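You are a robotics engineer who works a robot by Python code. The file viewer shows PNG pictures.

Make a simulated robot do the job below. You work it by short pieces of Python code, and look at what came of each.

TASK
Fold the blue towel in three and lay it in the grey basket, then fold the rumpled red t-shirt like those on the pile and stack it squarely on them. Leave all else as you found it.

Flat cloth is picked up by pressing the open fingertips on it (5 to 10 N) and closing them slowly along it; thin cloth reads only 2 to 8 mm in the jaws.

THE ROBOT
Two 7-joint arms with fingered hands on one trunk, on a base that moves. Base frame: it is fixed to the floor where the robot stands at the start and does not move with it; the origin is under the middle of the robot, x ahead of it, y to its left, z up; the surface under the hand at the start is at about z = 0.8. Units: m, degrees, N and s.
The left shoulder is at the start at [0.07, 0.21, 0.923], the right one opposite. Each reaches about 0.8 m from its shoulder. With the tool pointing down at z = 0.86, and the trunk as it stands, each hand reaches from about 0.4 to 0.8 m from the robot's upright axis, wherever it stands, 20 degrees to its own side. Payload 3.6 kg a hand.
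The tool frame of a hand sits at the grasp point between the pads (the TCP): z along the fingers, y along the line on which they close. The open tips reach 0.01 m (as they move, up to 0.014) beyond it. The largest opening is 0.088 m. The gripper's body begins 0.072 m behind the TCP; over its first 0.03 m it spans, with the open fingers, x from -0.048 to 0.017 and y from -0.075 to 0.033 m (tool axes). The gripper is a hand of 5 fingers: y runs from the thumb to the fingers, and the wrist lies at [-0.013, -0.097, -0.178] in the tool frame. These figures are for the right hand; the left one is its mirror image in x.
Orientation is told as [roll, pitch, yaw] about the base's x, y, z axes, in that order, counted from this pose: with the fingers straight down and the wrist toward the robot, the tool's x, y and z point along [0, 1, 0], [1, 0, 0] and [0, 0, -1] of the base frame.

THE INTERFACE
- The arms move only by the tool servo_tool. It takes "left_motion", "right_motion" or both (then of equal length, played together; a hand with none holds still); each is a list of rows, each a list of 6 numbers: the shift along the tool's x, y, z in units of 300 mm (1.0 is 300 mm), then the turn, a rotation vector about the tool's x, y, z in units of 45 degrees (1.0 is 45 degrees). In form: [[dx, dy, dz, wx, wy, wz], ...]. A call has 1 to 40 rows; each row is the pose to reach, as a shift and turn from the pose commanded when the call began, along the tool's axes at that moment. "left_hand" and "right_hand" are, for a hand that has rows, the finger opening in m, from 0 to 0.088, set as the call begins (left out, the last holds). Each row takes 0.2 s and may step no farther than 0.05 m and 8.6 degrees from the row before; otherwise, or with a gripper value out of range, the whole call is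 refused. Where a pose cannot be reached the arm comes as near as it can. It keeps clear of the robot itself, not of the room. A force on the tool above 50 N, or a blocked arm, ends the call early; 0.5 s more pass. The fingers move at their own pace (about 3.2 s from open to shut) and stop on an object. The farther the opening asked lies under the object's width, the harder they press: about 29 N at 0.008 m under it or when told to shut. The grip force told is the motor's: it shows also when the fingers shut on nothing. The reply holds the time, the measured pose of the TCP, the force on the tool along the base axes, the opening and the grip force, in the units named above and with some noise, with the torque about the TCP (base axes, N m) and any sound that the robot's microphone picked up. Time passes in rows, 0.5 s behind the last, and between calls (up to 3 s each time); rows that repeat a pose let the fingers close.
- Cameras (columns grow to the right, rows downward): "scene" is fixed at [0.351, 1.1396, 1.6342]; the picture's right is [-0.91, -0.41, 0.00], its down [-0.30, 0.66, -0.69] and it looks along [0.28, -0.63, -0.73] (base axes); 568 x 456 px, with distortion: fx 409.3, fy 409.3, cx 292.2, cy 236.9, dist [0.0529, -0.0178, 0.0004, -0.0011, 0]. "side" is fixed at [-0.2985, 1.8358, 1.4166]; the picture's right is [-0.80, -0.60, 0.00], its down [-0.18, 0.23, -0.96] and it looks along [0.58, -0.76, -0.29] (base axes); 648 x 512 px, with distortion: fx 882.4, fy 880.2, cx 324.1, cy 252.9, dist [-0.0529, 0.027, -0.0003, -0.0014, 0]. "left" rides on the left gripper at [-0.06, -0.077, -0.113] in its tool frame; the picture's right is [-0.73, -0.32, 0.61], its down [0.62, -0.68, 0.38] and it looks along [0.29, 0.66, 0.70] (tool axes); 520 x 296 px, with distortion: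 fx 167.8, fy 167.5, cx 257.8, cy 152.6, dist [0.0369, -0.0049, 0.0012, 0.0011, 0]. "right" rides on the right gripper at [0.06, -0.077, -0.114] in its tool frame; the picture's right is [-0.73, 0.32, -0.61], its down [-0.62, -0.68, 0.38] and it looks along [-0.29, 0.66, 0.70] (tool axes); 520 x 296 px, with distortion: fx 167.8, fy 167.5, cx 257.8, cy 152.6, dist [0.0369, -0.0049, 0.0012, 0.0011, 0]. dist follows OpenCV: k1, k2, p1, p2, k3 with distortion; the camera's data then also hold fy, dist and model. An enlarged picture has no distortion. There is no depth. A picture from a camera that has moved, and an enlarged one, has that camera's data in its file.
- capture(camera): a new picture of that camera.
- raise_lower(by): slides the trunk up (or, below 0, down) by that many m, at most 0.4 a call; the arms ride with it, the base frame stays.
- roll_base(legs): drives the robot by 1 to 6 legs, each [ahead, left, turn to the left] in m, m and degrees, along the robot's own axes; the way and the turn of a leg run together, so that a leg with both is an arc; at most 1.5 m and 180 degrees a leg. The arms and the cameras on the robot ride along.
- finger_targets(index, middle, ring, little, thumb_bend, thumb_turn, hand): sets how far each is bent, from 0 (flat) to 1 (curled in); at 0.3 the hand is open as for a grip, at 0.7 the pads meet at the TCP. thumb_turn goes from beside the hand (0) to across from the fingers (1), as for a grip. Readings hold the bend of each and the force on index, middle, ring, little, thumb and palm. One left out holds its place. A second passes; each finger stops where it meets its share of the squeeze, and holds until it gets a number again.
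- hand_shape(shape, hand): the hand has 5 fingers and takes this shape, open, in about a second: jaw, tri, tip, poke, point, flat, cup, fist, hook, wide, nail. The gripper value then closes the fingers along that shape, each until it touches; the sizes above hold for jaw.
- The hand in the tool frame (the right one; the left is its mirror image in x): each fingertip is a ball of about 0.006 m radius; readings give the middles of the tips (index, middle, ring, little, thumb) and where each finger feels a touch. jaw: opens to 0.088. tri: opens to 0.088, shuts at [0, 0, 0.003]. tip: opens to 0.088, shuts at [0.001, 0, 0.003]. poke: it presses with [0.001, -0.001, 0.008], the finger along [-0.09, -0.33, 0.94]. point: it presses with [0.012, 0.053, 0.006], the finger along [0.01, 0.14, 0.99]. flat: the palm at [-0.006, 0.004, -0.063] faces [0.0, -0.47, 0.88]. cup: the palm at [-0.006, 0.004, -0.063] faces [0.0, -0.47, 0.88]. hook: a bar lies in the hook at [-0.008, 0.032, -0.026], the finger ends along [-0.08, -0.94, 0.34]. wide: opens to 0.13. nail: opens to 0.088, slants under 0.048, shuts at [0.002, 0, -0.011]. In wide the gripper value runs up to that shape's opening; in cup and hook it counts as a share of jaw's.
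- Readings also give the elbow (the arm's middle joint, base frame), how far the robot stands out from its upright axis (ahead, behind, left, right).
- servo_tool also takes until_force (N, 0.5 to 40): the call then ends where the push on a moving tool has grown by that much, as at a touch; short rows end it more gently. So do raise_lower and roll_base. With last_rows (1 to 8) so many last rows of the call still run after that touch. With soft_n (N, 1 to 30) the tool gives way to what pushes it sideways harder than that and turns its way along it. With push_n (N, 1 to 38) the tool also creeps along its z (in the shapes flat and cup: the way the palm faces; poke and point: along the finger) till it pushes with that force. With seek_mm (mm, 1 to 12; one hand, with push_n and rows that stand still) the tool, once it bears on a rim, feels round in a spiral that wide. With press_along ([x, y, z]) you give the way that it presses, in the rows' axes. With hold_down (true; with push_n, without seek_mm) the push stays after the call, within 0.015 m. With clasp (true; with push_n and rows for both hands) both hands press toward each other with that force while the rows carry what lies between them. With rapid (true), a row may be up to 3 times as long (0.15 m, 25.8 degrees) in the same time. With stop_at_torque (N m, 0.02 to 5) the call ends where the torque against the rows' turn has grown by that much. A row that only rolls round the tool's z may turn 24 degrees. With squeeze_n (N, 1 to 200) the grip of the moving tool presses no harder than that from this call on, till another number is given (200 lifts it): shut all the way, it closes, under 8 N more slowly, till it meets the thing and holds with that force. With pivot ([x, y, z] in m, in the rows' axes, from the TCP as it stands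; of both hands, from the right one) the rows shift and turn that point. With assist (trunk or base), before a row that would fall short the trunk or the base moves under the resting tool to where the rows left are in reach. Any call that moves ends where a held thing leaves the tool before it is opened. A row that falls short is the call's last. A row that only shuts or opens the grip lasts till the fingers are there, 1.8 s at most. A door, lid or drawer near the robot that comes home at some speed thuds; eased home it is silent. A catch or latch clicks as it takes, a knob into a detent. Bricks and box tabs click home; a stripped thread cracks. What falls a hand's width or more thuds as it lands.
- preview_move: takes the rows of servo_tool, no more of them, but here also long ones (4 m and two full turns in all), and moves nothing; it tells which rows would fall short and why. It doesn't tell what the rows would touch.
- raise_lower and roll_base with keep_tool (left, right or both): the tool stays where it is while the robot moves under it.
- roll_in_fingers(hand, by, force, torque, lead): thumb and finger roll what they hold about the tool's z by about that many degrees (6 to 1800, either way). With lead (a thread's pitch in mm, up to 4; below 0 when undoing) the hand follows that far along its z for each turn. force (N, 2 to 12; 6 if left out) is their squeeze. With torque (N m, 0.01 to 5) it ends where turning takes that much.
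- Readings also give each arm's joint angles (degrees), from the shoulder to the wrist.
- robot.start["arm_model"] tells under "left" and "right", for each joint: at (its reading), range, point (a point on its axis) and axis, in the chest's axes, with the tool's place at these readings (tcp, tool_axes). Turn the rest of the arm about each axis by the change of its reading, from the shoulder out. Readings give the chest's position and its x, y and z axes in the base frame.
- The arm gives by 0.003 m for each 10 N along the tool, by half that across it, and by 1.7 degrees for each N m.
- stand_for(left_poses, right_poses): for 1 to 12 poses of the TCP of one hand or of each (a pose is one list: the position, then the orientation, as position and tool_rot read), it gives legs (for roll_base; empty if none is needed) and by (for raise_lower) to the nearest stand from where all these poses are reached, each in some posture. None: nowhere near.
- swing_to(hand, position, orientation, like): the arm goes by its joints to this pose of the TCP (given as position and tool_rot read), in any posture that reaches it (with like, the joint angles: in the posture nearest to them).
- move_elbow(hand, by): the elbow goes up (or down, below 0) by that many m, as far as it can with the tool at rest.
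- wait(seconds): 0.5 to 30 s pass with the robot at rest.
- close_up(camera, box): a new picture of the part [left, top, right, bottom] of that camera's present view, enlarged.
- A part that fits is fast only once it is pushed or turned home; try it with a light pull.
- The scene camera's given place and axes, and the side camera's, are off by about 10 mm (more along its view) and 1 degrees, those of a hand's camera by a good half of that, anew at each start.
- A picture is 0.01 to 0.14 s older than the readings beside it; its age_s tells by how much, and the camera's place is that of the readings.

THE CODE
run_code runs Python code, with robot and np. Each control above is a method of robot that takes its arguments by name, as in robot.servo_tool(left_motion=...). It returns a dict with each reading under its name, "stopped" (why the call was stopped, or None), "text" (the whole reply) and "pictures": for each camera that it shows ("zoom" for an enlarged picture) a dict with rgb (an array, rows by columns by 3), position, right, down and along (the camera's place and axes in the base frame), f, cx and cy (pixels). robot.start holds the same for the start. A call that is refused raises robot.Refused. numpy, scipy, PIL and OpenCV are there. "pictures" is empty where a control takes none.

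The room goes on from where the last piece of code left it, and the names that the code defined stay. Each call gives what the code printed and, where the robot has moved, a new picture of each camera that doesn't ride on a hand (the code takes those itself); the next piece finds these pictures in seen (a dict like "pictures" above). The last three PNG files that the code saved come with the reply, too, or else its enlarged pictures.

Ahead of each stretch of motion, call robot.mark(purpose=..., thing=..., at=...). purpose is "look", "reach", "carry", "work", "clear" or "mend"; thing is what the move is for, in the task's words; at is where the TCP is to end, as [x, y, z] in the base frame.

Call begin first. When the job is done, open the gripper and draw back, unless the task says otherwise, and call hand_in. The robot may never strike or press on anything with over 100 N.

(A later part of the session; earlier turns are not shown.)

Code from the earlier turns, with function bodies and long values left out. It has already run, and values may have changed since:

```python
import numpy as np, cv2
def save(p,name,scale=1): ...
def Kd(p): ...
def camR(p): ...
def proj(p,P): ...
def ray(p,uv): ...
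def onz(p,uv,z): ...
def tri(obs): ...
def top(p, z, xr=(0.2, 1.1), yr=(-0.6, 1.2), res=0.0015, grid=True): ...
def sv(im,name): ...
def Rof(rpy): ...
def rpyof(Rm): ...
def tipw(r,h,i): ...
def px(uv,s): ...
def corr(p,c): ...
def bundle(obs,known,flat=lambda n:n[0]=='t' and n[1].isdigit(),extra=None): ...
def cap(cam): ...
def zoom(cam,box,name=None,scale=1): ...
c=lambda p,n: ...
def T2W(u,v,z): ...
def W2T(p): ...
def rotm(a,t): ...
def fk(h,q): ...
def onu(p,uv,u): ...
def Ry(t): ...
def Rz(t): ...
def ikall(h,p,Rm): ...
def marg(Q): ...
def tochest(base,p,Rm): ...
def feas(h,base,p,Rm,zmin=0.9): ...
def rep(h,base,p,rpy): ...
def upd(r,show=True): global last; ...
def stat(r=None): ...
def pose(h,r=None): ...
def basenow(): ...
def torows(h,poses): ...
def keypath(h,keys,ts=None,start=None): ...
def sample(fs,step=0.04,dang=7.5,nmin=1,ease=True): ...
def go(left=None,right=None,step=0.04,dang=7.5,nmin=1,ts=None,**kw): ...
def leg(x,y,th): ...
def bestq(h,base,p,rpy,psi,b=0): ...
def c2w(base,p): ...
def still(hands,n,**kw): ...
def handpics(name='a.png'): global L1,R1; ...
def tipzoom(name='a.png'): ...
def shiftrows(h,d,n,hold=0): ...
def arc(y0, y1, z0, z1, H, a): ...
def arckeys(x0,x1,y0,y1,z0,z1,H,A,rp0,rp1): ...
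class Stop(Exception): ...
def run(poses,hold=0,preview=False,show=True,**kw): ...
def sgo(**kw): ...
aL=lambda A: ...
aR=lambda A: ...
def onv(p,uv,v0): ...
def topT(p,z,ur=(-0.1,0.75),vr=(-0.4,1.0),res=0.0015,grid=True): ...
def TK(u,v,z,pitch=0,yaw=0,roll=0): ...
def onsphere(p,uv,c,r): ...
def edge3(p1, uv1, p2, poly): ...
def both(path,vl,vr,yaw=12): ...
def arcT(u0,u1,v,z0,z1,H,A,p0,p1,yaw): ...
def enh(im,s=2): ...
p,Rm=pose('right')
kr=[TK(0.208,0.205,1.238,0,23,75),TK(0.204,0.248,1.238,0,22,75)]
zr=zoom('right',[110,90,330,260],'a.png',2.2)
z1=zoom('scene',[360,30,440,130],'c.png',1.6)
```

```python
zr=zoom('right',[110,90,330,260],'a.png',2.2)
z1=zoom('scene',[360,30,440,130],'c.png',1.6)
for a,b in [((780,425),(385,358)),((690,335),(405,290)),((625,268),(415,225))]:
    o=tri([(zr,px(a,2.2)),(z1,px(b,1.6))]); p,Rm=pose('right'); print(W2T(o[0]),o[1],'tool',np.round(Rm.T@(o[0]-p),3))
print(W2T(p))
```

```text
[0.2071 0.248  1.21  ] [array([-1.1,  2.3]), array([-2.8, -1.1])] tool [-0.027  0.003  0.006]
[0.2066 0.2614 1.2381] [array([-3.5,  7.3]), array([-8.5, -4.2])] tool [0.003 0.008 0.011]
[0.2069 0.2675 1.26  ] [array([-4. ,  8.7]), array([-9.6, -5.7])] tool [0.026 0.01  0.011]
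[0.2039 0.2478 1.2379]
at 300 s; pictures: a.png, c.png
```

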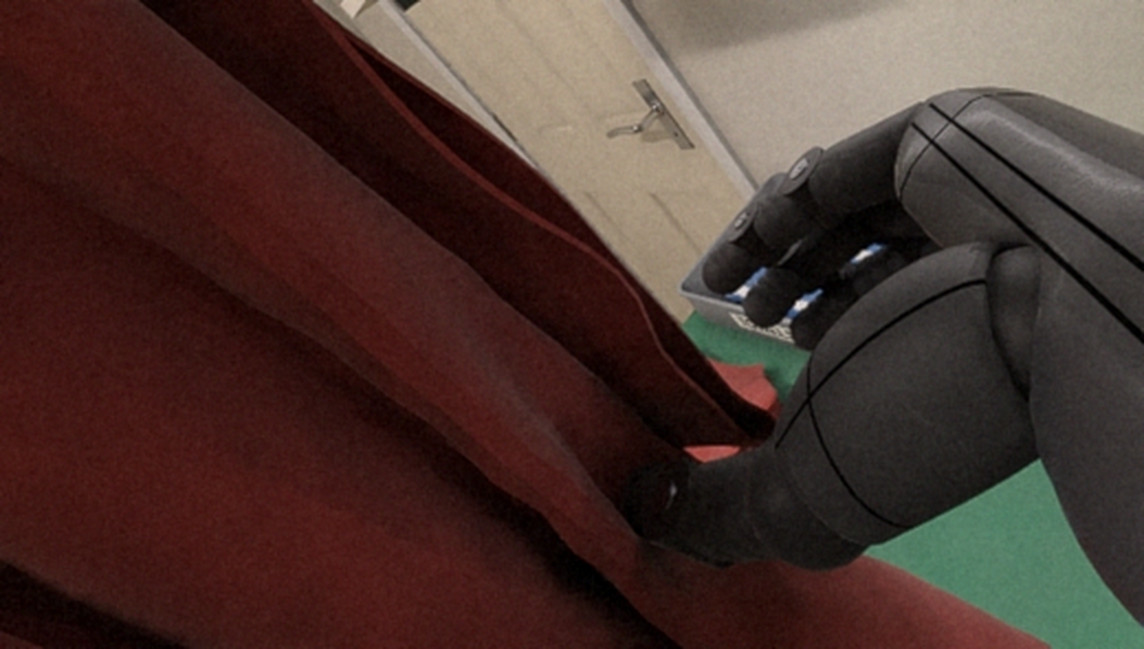

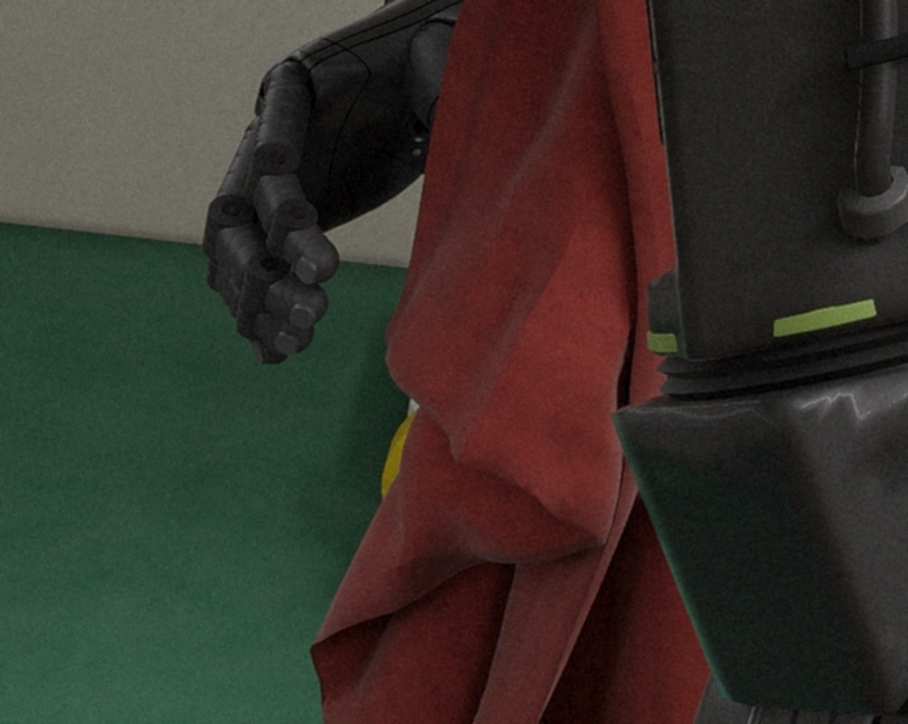

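```python
p,Rm=pose('right')
ps=[(p+Rm@np.array(d),Rm) for d in [(0,0.006,0.002),(0,0.011,0.008),(0,0.014,0.016),(0,0.015,0.024),(0,0.015,0.030)]]
r=run({'right':ps})
zr=zoom('right',[110,90,330,260],'a.png',2.2)
z1=zoom('scene',[360,30,440,130],'c.png',1.6)
```

```text
t=301.3 stopped: None base [0.0392, 0.1773, 6.0] chest z 1.1141
  l [0.4643 0.2588 1.4827] [-8.3, -49.8, -75.2] F [0.0, 0.0, -1.5] op 0.0 g 29.5 [0.0, 0.0, 0.0, 0.1, 0.1, 0.0] q [117, 23, -41, 59, 130, -73, -14] el [0.323, 0.519, 1.265]
  r [0.5072 0.3022 1.2301] [74.9, 0.1, 28.8] F [2.6, -1.4, 1.6] op 0.0435 g 0.1 [0.0, 0.1, 0.1, 0.0, 0.1, 0.0] q [112, 38, -90, 102, 132, -23, 58] el [0.39, -0.163, 1.211]
  >> right joints allow a turn about the tool's z of: [80.0, -110.0]
at 302 s; pictures: scene, side, a.png, c.png
```

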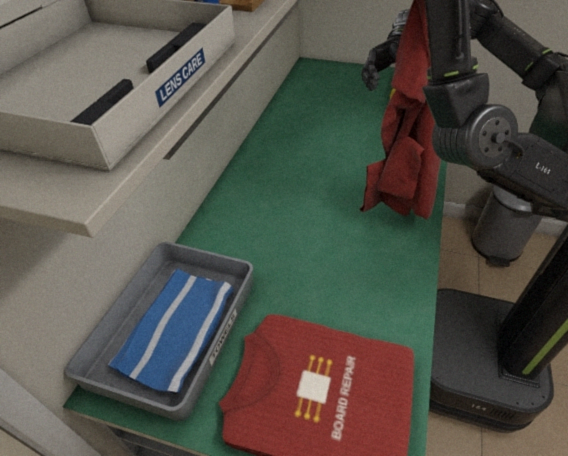

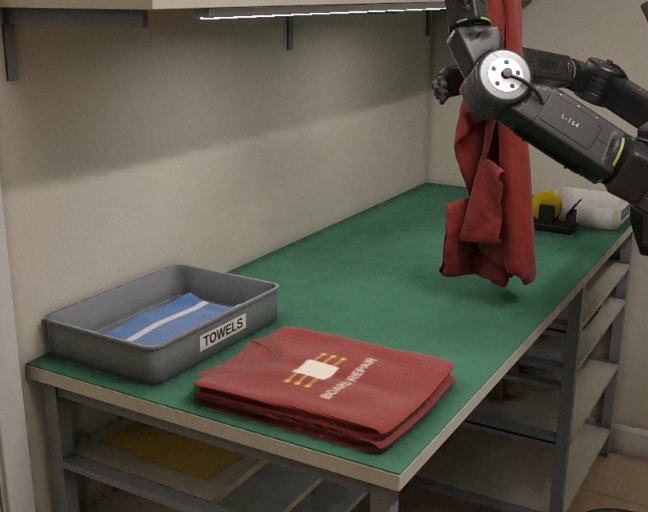

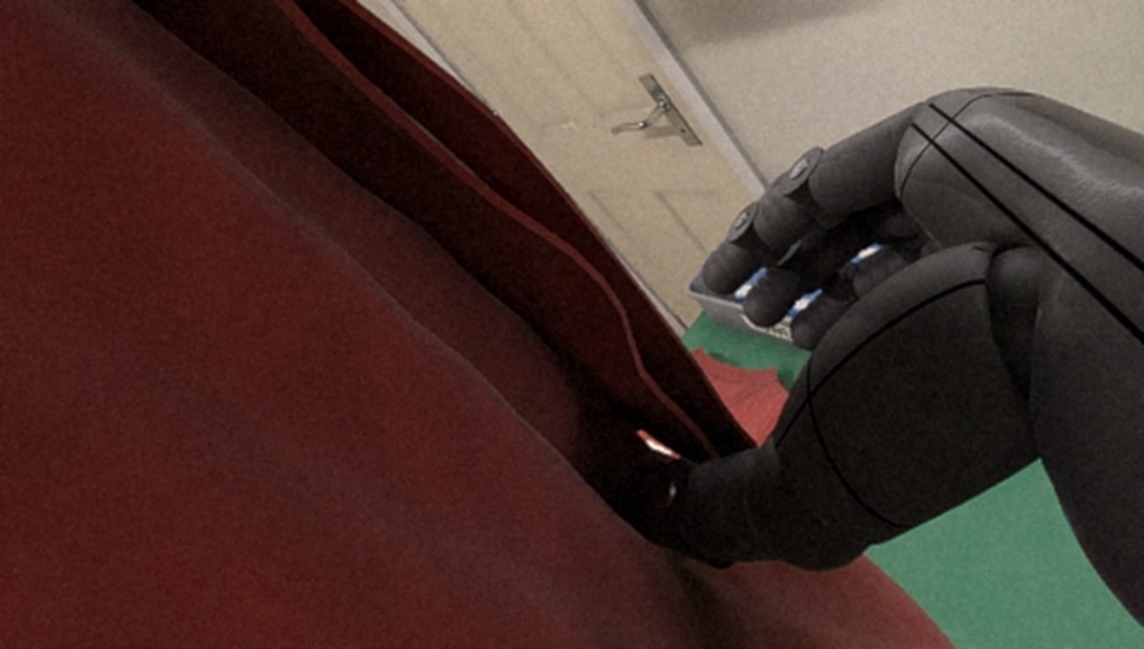

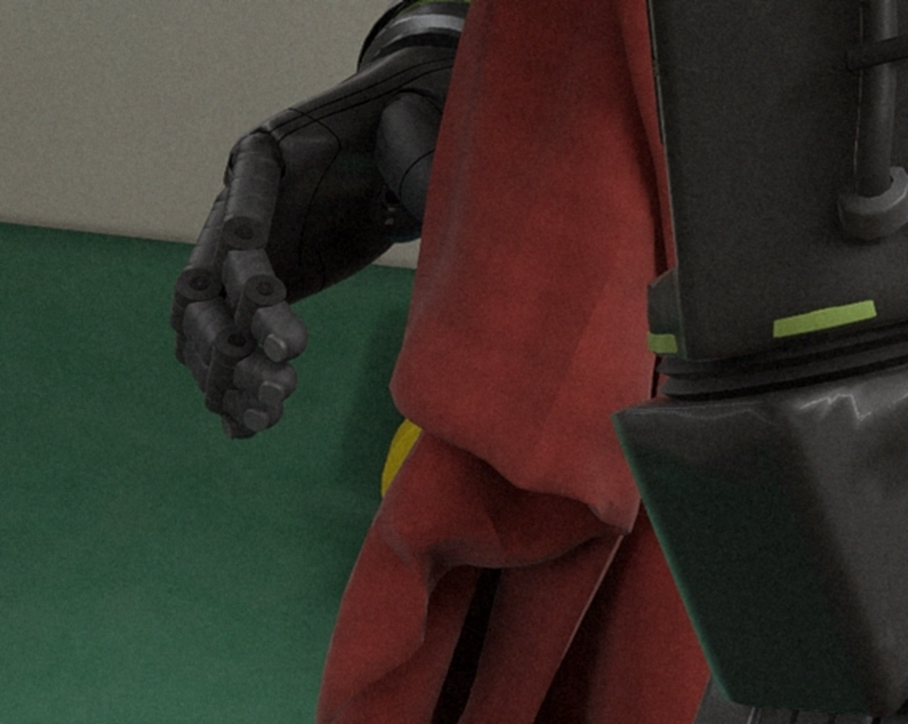

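```python
zr=zoom('right',[110,90,330,260],'a.png',2.2)
z1=zoom('scene',[360,30,440,130],'c.png',1.6)
p,Rm=pose('right')
def sil(im,thr=15):
    a=im.astype(int); return (a[...,0]-a[...,1]>thr)&(a[...,0]-a[...,2]>thr)
m=sil(z1['rgb'])
cur=[]
for y in range(120,250,8):
    xs=np.where(m[y])[0]; xs=xs[xs>200]; cur.append((xs.min(),y))
m2=sil(cv2.GaussianBlur(zr['rgb'],(0,0),1),8)
cur2=[(x,y) for x,y in [px(q,2.2) for q in [(560,188),(620,265),(660,315),(690,355),(725,405),(755,445),(785,485)]]]
for a in cur2:
    best=min([(np.abs(np.array(tri([(zr,a),(z1,np.array(b,float))])[1])).sum(),b) for b in cur])
    o=tri([(zr,a),(z1,np.array(best[1],float))]); print(np.round(a*1) if False else '',best[1],round(best[0],1),W2T(o[0]),'tool',np.round(Rm.T@(o[0]-p),3))
```

```text
(np.int64(266), 120) 41.7 [0.2056 0.2877 1.2793] tool [ 0.05   0.001 -0.005]
 (np.int64(266), 120) 13.5 [0.2027 0.2691 1.2688] tool [ 0.035 -0.008 -0.018]
 (np.int64(265), 128) 1.6 [0.2013 0.2609 1.261 ] tool [ 0.026 -0.013 -0.023]
 (np.int64(262), 152) 0.6 [0.2007 0.2614 1.2503] tool [ 0.016 -0.013 -0.019]
 (np.int64(256), 192) 0.5 [0.2002 0.2651 1.2334] tool [ 0.    -0.012 -0.012]
 (np.int64(244), 240) 1.1 [0.2013 0.2723 1.2135] tool [-0.017 -0.008 -0.   ]
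 (np.int64(246), 248) 6.6 [0.1993 0.2654 1.2062] tool [-0.026 -0.013 -0.004]
at 304 s; pictures: a.png, c.png
```

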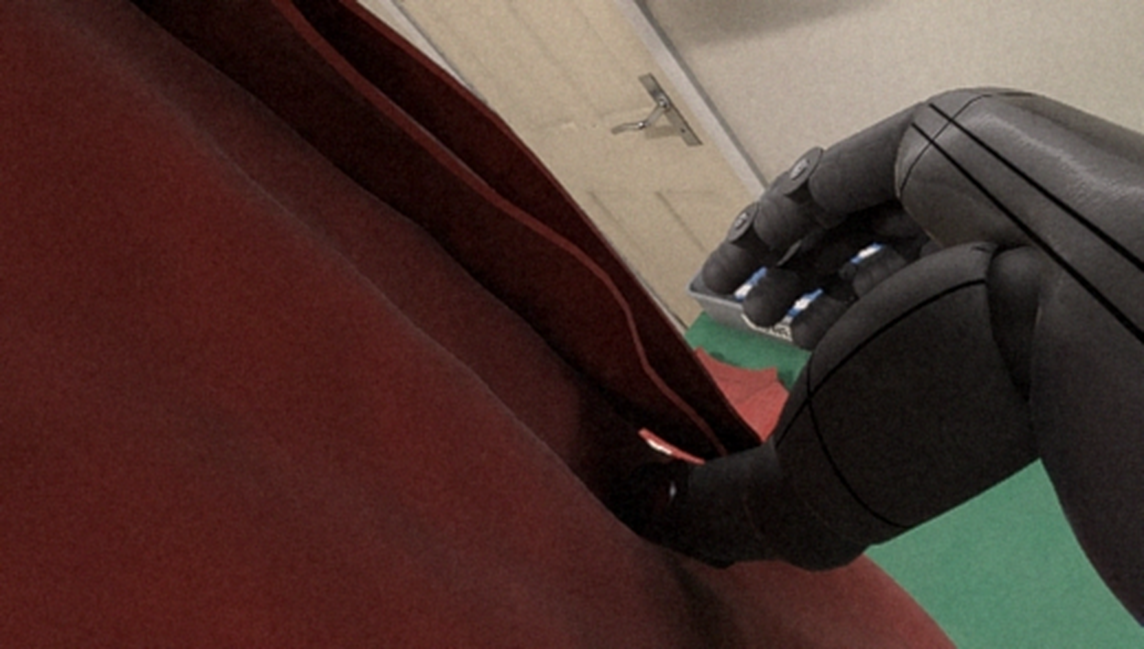

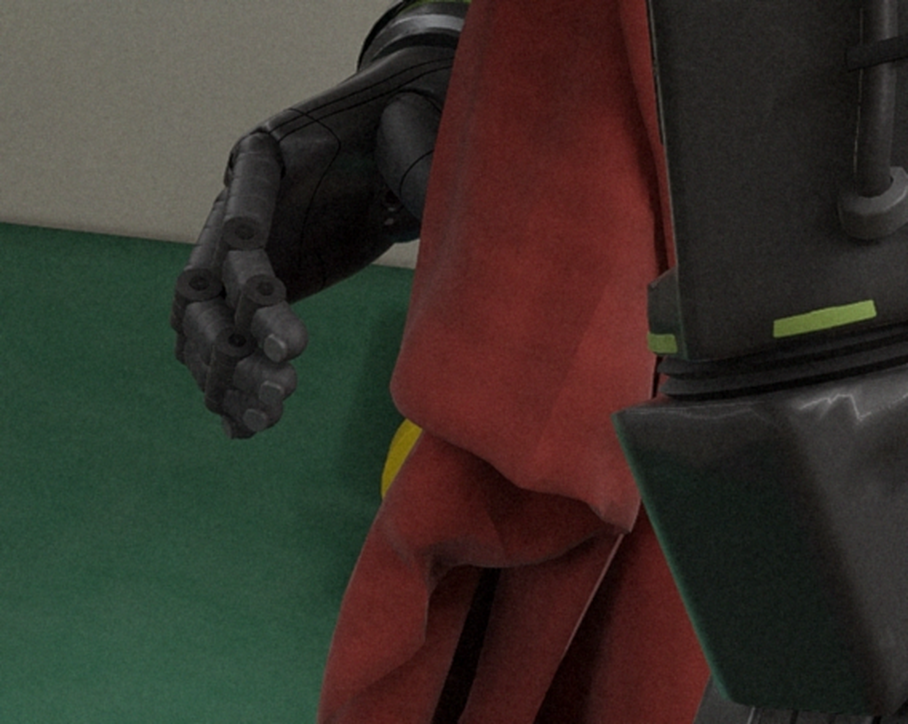

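```python
p,Rm=pose('right')
d=Rm@np.array([0.003,-0.014,0.004])
r=run({'right':shiftrows('right',d,5,4)},right_hand=0.0)
zr=zoom('right',[110,90,330,260],'a.png',2.2)
z1=zoom('scene',[360,30,440,130],'c.png',1.6)
```

```text
t=306.0 stopped: None base [0.0392, 0.1773, 6.0] chest z 1.1148
  l [0.4642 0.2587 1.4828] [-8.3, -49.8, -75.2] F [0.1, 0.3, -1.6] op 0.0 g 29.1 [0.0, 0.0, 0.0, 0.1, 0.1, 0.0] q [117, 23, -41, 60, 130, -73, -14] el [0.323, 0.519, 1.265]
  r [0.4925 0.2994 1.2319] [74.9, 0.1, 28.8] F [2.3, -1.0, 1.7] op 0.0 g 28.8 [0.1, 0.1, 0.0, 0.0, 0.0, 0.0] q [115, 39, -93, 106, 133, -20, 60] el [0.382, -0.17, 1.223]
  >> left_mean force: [0.08, 0.29, -1.51] | right_mean force: [2.48, -0.84, 1.68] | right joints allow a turn about the tool's z of: [90.0, -110.0]
at 307 s; pictures: scene, side, a.png, c.png
```

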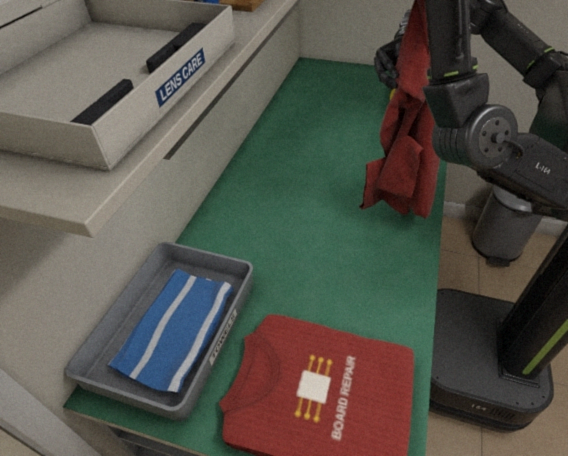

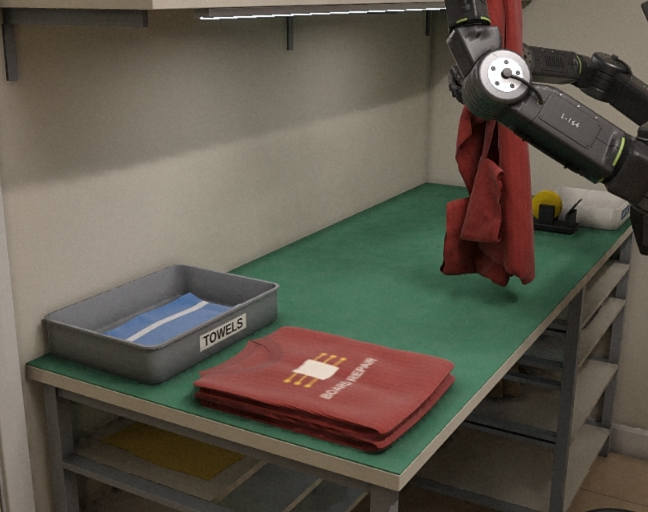

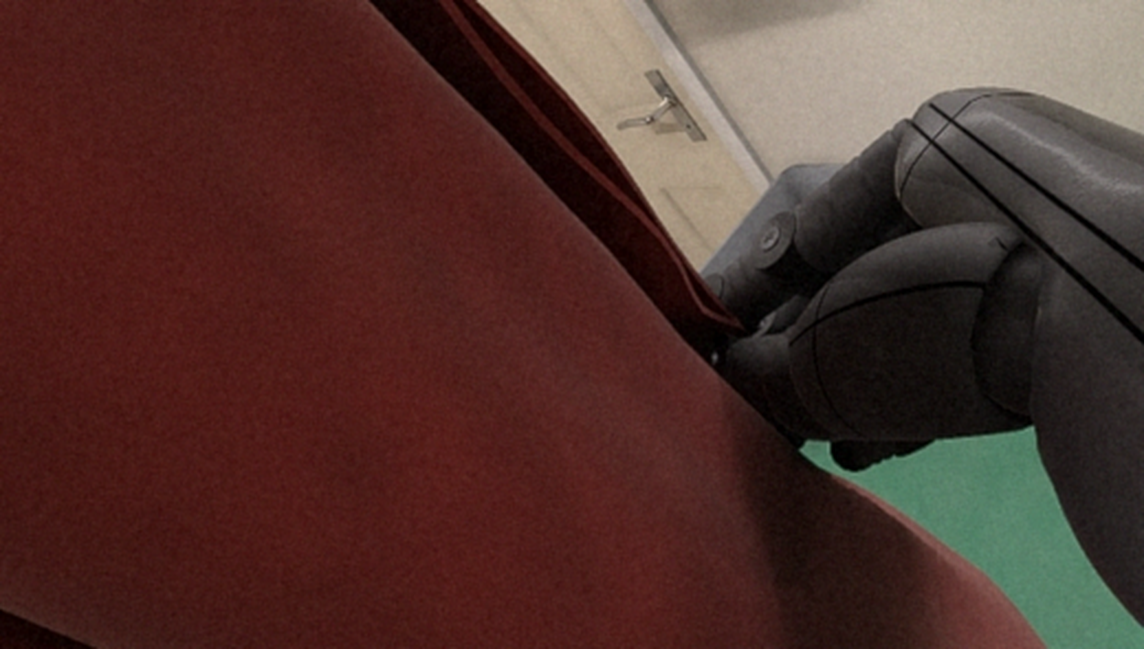

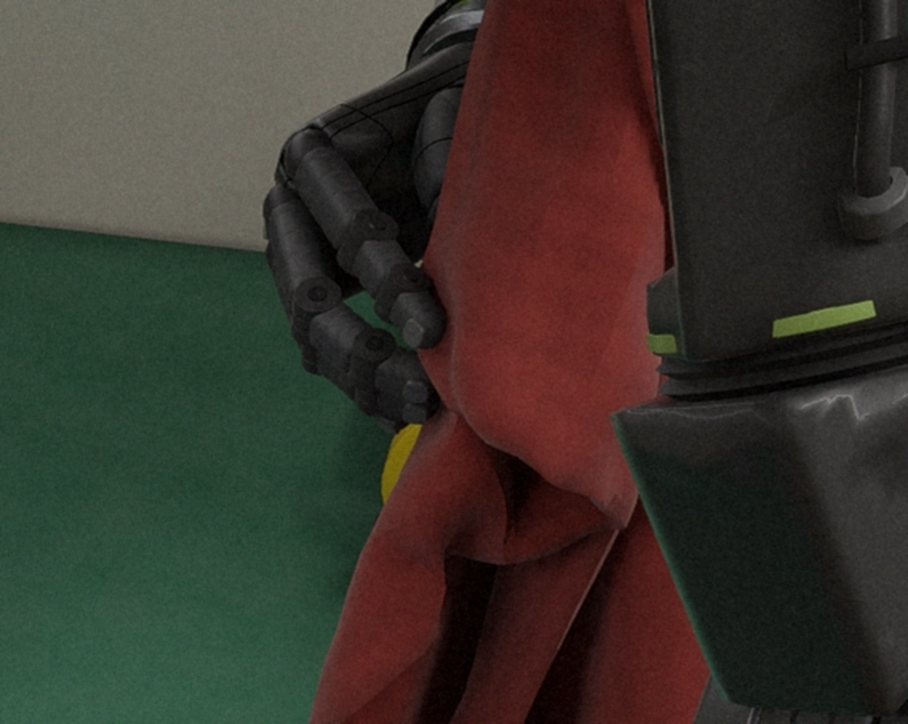

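```python
kl=[TK(0.16,0.255,1.482,-50,-78,-7),TK(0.155,0.29,1.482,-50,-65,-4),TK(0.15,0.315,1.482,-50,-50,0)]
kr=[TK(0.21,0.20,1.26,-5,20,70),TK(0.195,0.10,1.35,-25,15,48),TK(0.15,0.055,1.482,-48,10,20)]
robot.mark(purpose='work',thing='red t-shirt',at=[float(x) for x in kr[-1][0]])
r=sgo(left=kl,right=kr,ts=[1,2.3,3.8],step=0.03,dang=6)
z2=zoom('side',[380,0,640,320],'b.png',1.8)
z1=zoom('scene',[320,0,480,260],'c.png',1.8)
handpics('a.png')
```

```text
16 rows: every row is in reach
t=311.9 stopped: None base [0.0392, 0.1773, 6.0] chest z 1.114
  l [0.4457 0.3296 1.4812] [0.3, -49.9, -43.4] F [-0.1, -0.9, 0.6] op 0.0 g 28.8 [0.1, 0.0, 0.1, 0.0, 0.1, 0.1] q [127, 44, -53, 88, 102, -64, 18] el [0.243, 0.607, 1.269]
  r [0.4762 0.0723 1.4819] [19.9, -48.0, 16.7] F [0.9, 0.1, 0.1] op 0.0 g 28.3 [0.1, 0.1, 0.1, 0.1, 0.0, 0.0] q [154, 52, -87, 95, 96, -59, 48] el [0.248, -0.238, 1.305]
  >> left joints allow a turn about the tool's z of: [50.0, -80.0] | right joints allow a turn about the tool's z of: [50.0, -80.0]
at 314 s; pictures: scene, side, b.png, c.png, a.png
```

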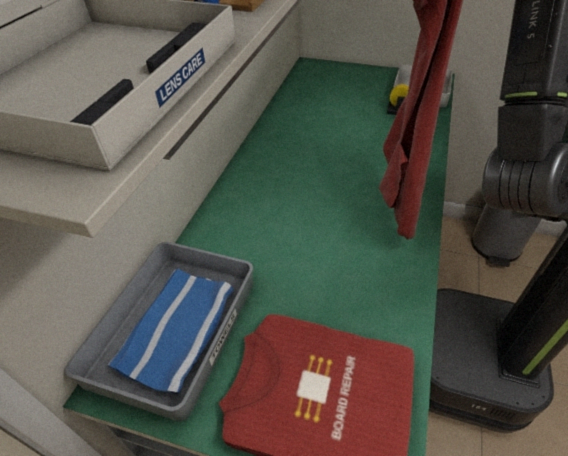

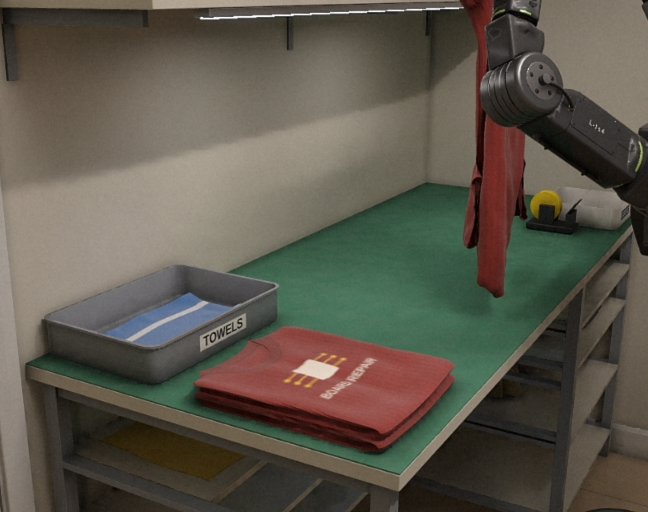

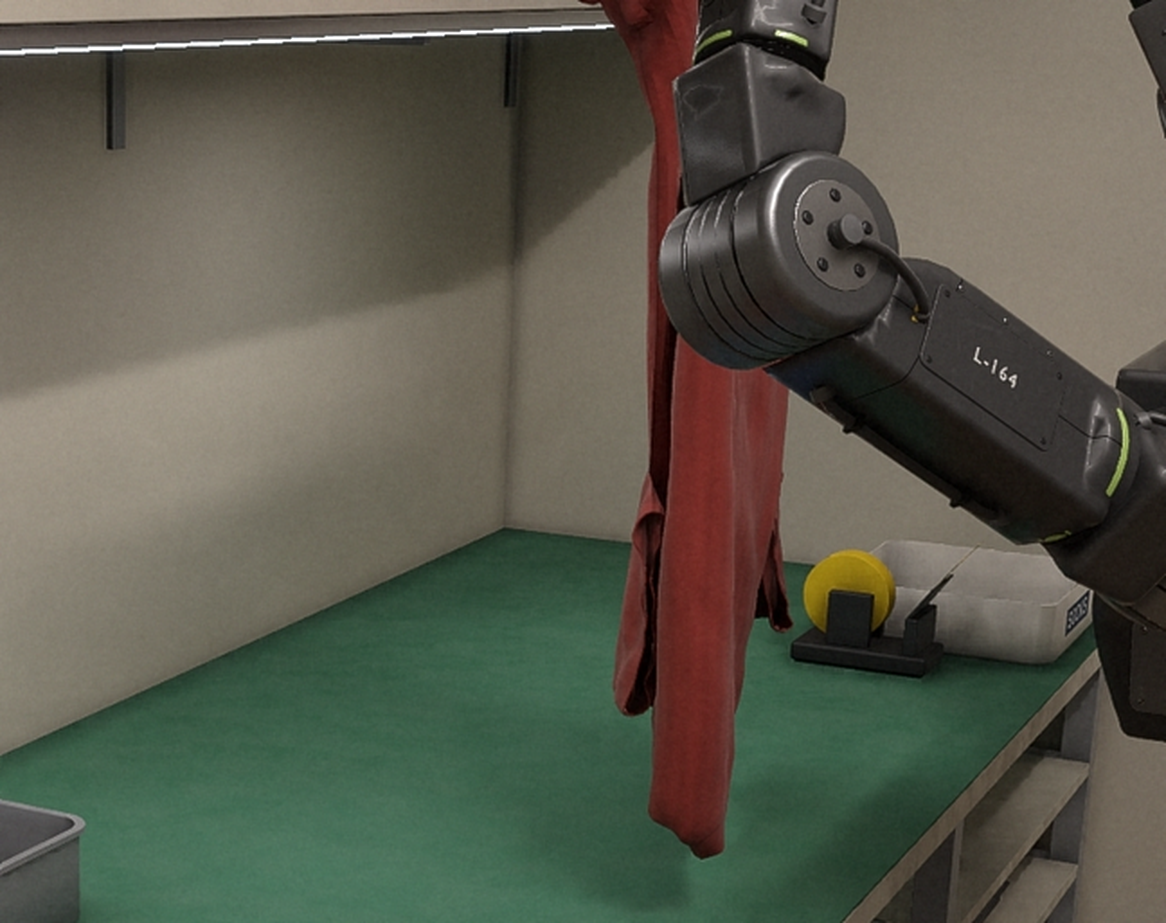

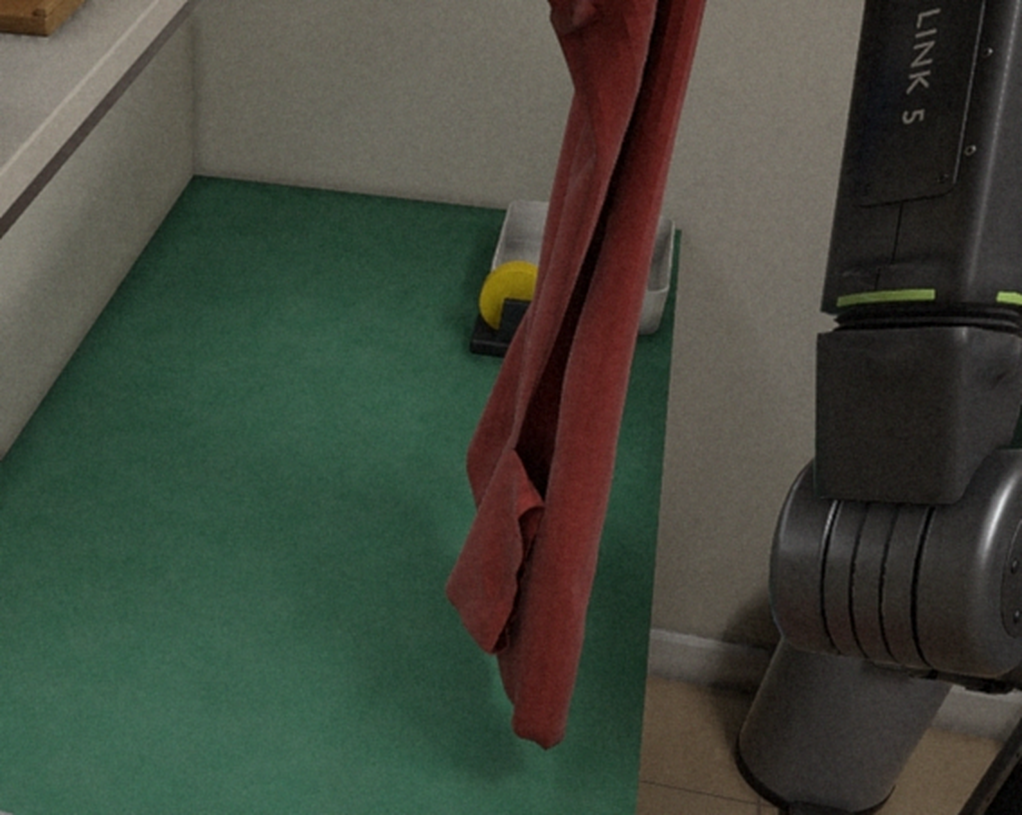

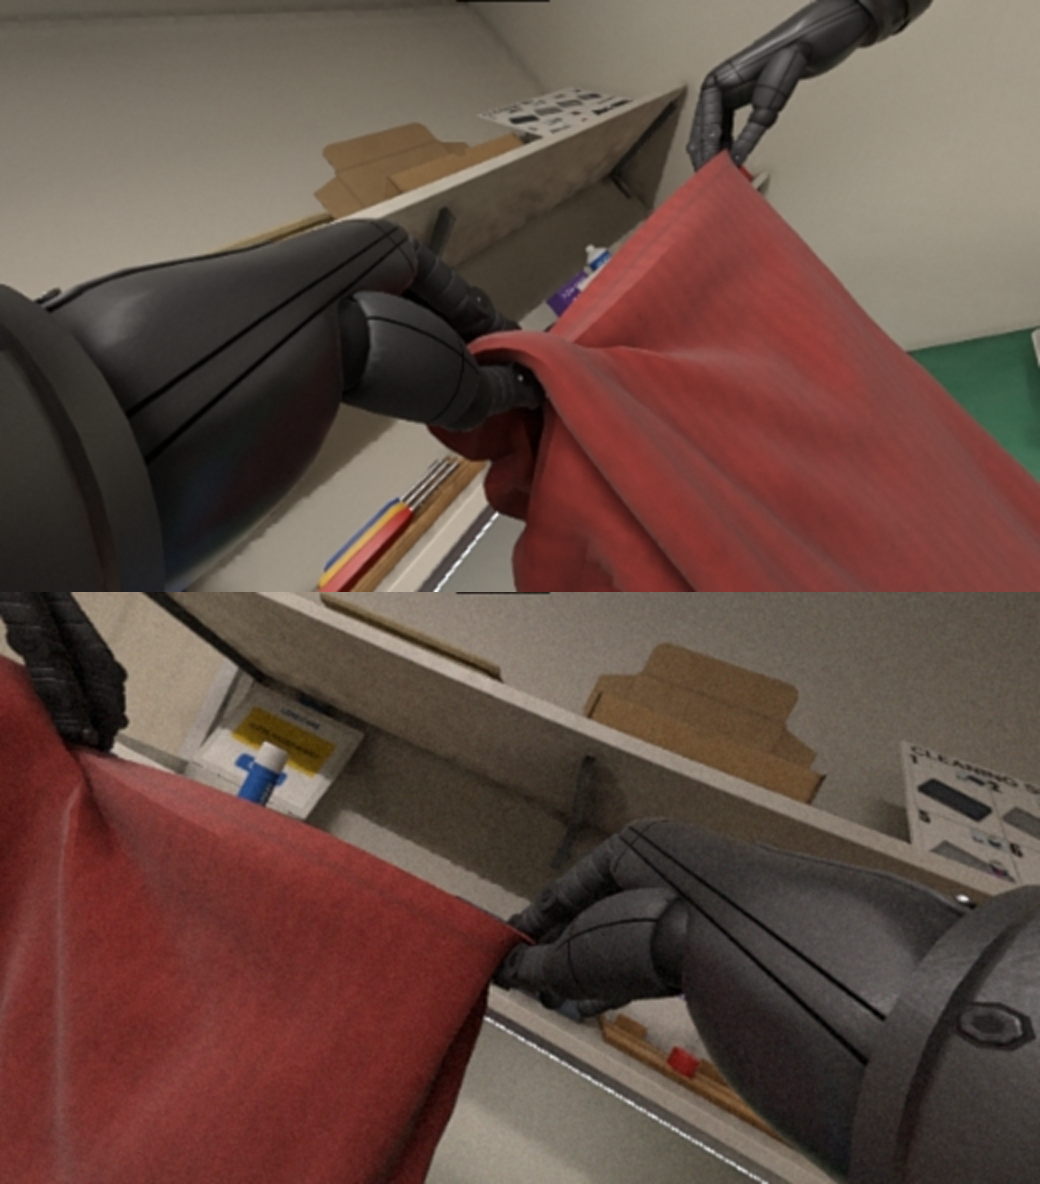

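```python
P=[(0.255,1.43,-50),(0.29,1.30,-46),(0.41,1.215,-44),(0.49,1.16,-40),(0.41,1.04,-25),(0.28,0.90,-10),(0.19,0.835,-2)]
vl=[0.31,0.305,0.30,0.29,0.285,0.28,0.28]; yl=[-45,-38,-30,-22,-18,-15,-15]; rr=[15,10,5,0,0,0,0]
kl=[TK(u,v,z,p,y) for (u,z,p),v,y in zip(P,vl,yl)]
kr=[TK(u,v-0.258,z,p,8,ro) for (u,z,p),v,ro in zip(P,vl,rr)]
ts=np.cumsum([0.12,0.14,0.15,0.10,0.16,0.2,0.13])
robot.mark(purpose='work',thing='red t-shirt',at=[float(x) for x in kl[-1][0]])
r=sgo(left=kl,right=kr,ts=ts,step=0.04)
sc=cap('scene'); z1=zoom('scene',[250,90,450,300],'c.png',1.8)
z2=zoom('side',[330,150,580,330],'b.png',1.8)
handpics('a.png')
```

```text
25 rows: every row is in reach
t=320.2 stopped: None base [0.0392, 0.1773, 6.0] chest z 1.1131
  l [0.4902 0.2968 0.8361] [-0.2, -2.0, -8.1] F [0.6, -0.5, 0.7] op 0.0 g 28.8 [0.0, 0.0, 0.0, 0.1, 0.1, 0.1] q [72, 42, -91, 126, 34, -75, 76] el [0.298, 0.602, 1.037]
  r [0.521  0.0451 0.835 ] [0.2, -2.2, 14.8] F [0.3, 0.5, -0.1] op 0.0 g 28.4 [0.1, 0.1, 0.0, 0.0, 0.0, 0.0] q [99, 58, -123, 129, 34, -57, 85] el [0.342, -0.251, 1.127]
  >> left joints allow a turn about the tool's z of: [200.0, -120.0] | right joints allow a turn about the tool's z of: [110.0, -40.0]
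at 320 s; pictures: scene, side, c.png, b.png, a.png
```

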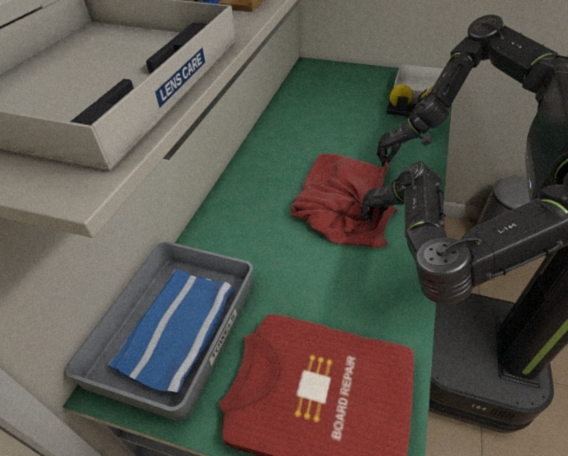

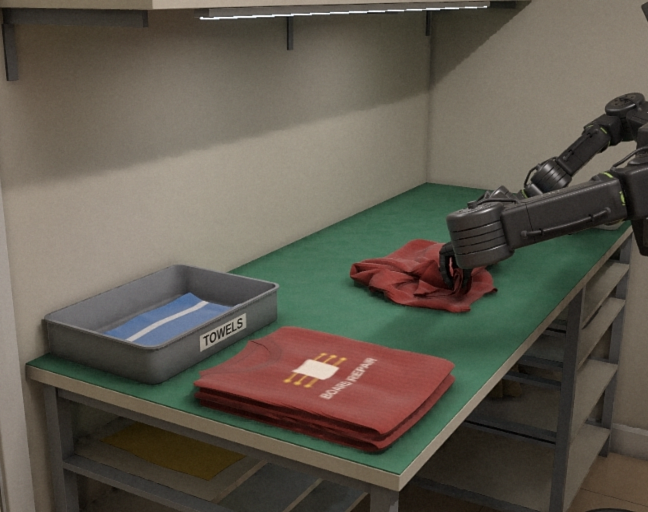

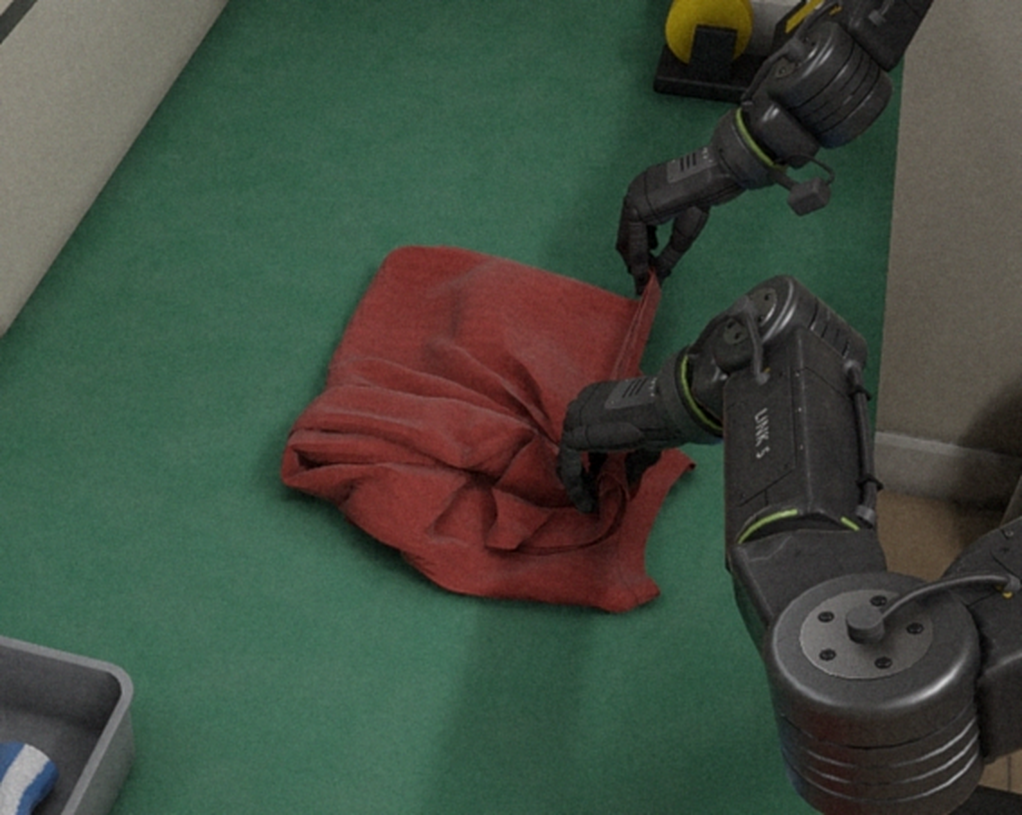

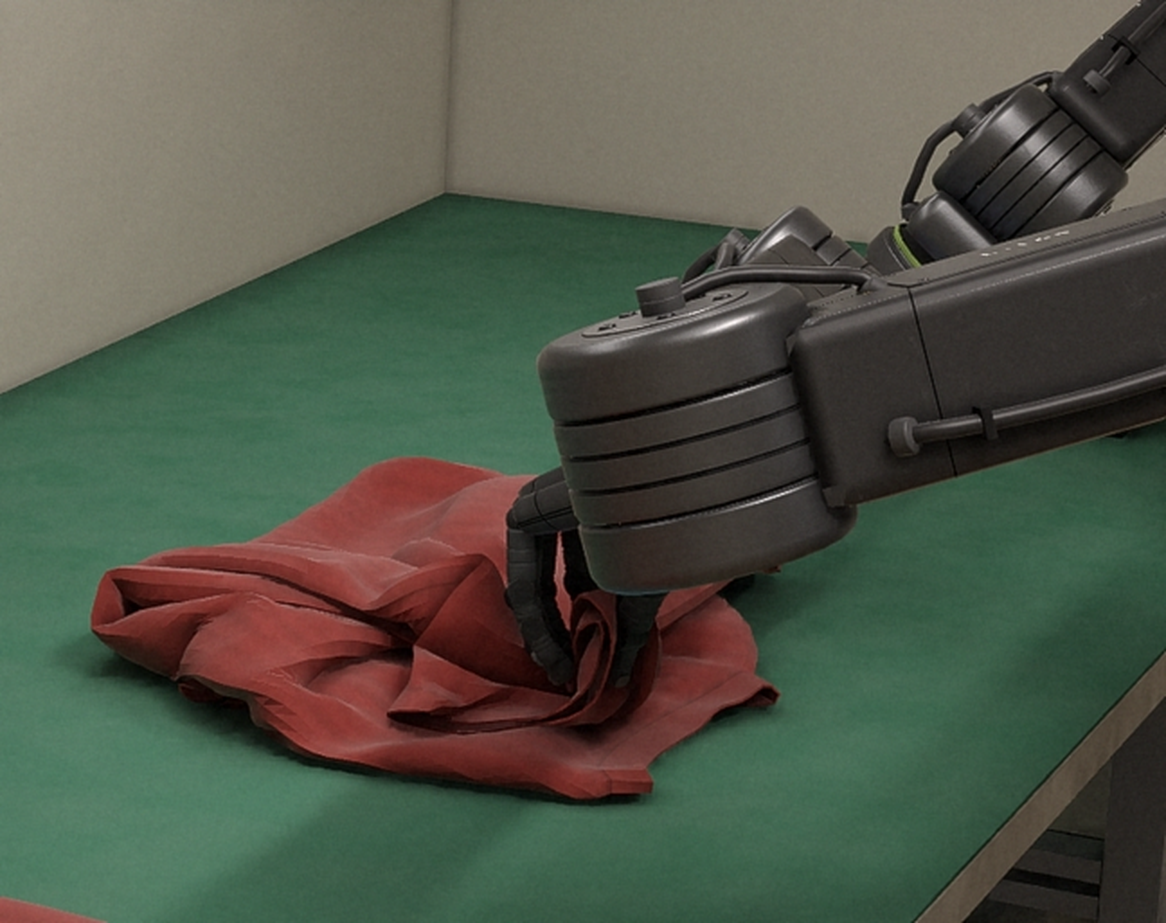

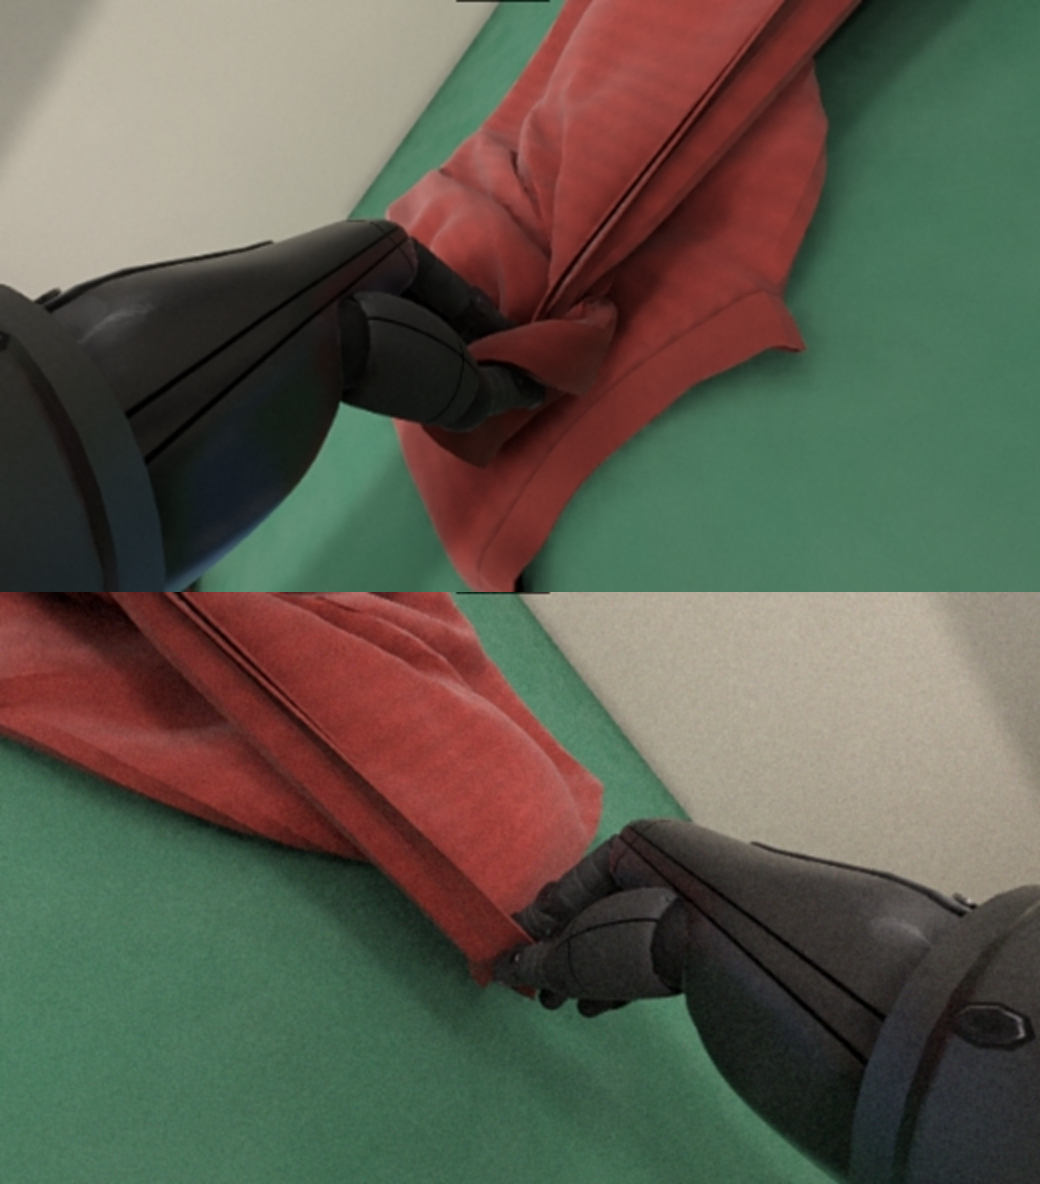

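```python
z1=zoom('scene',[325,185,395,250],'c.png',1.8)
z2=zoom('side',[395,255,500,320],'b.png',1.8)
```

```text
at 320 s; pictures: c.png, b.png
```

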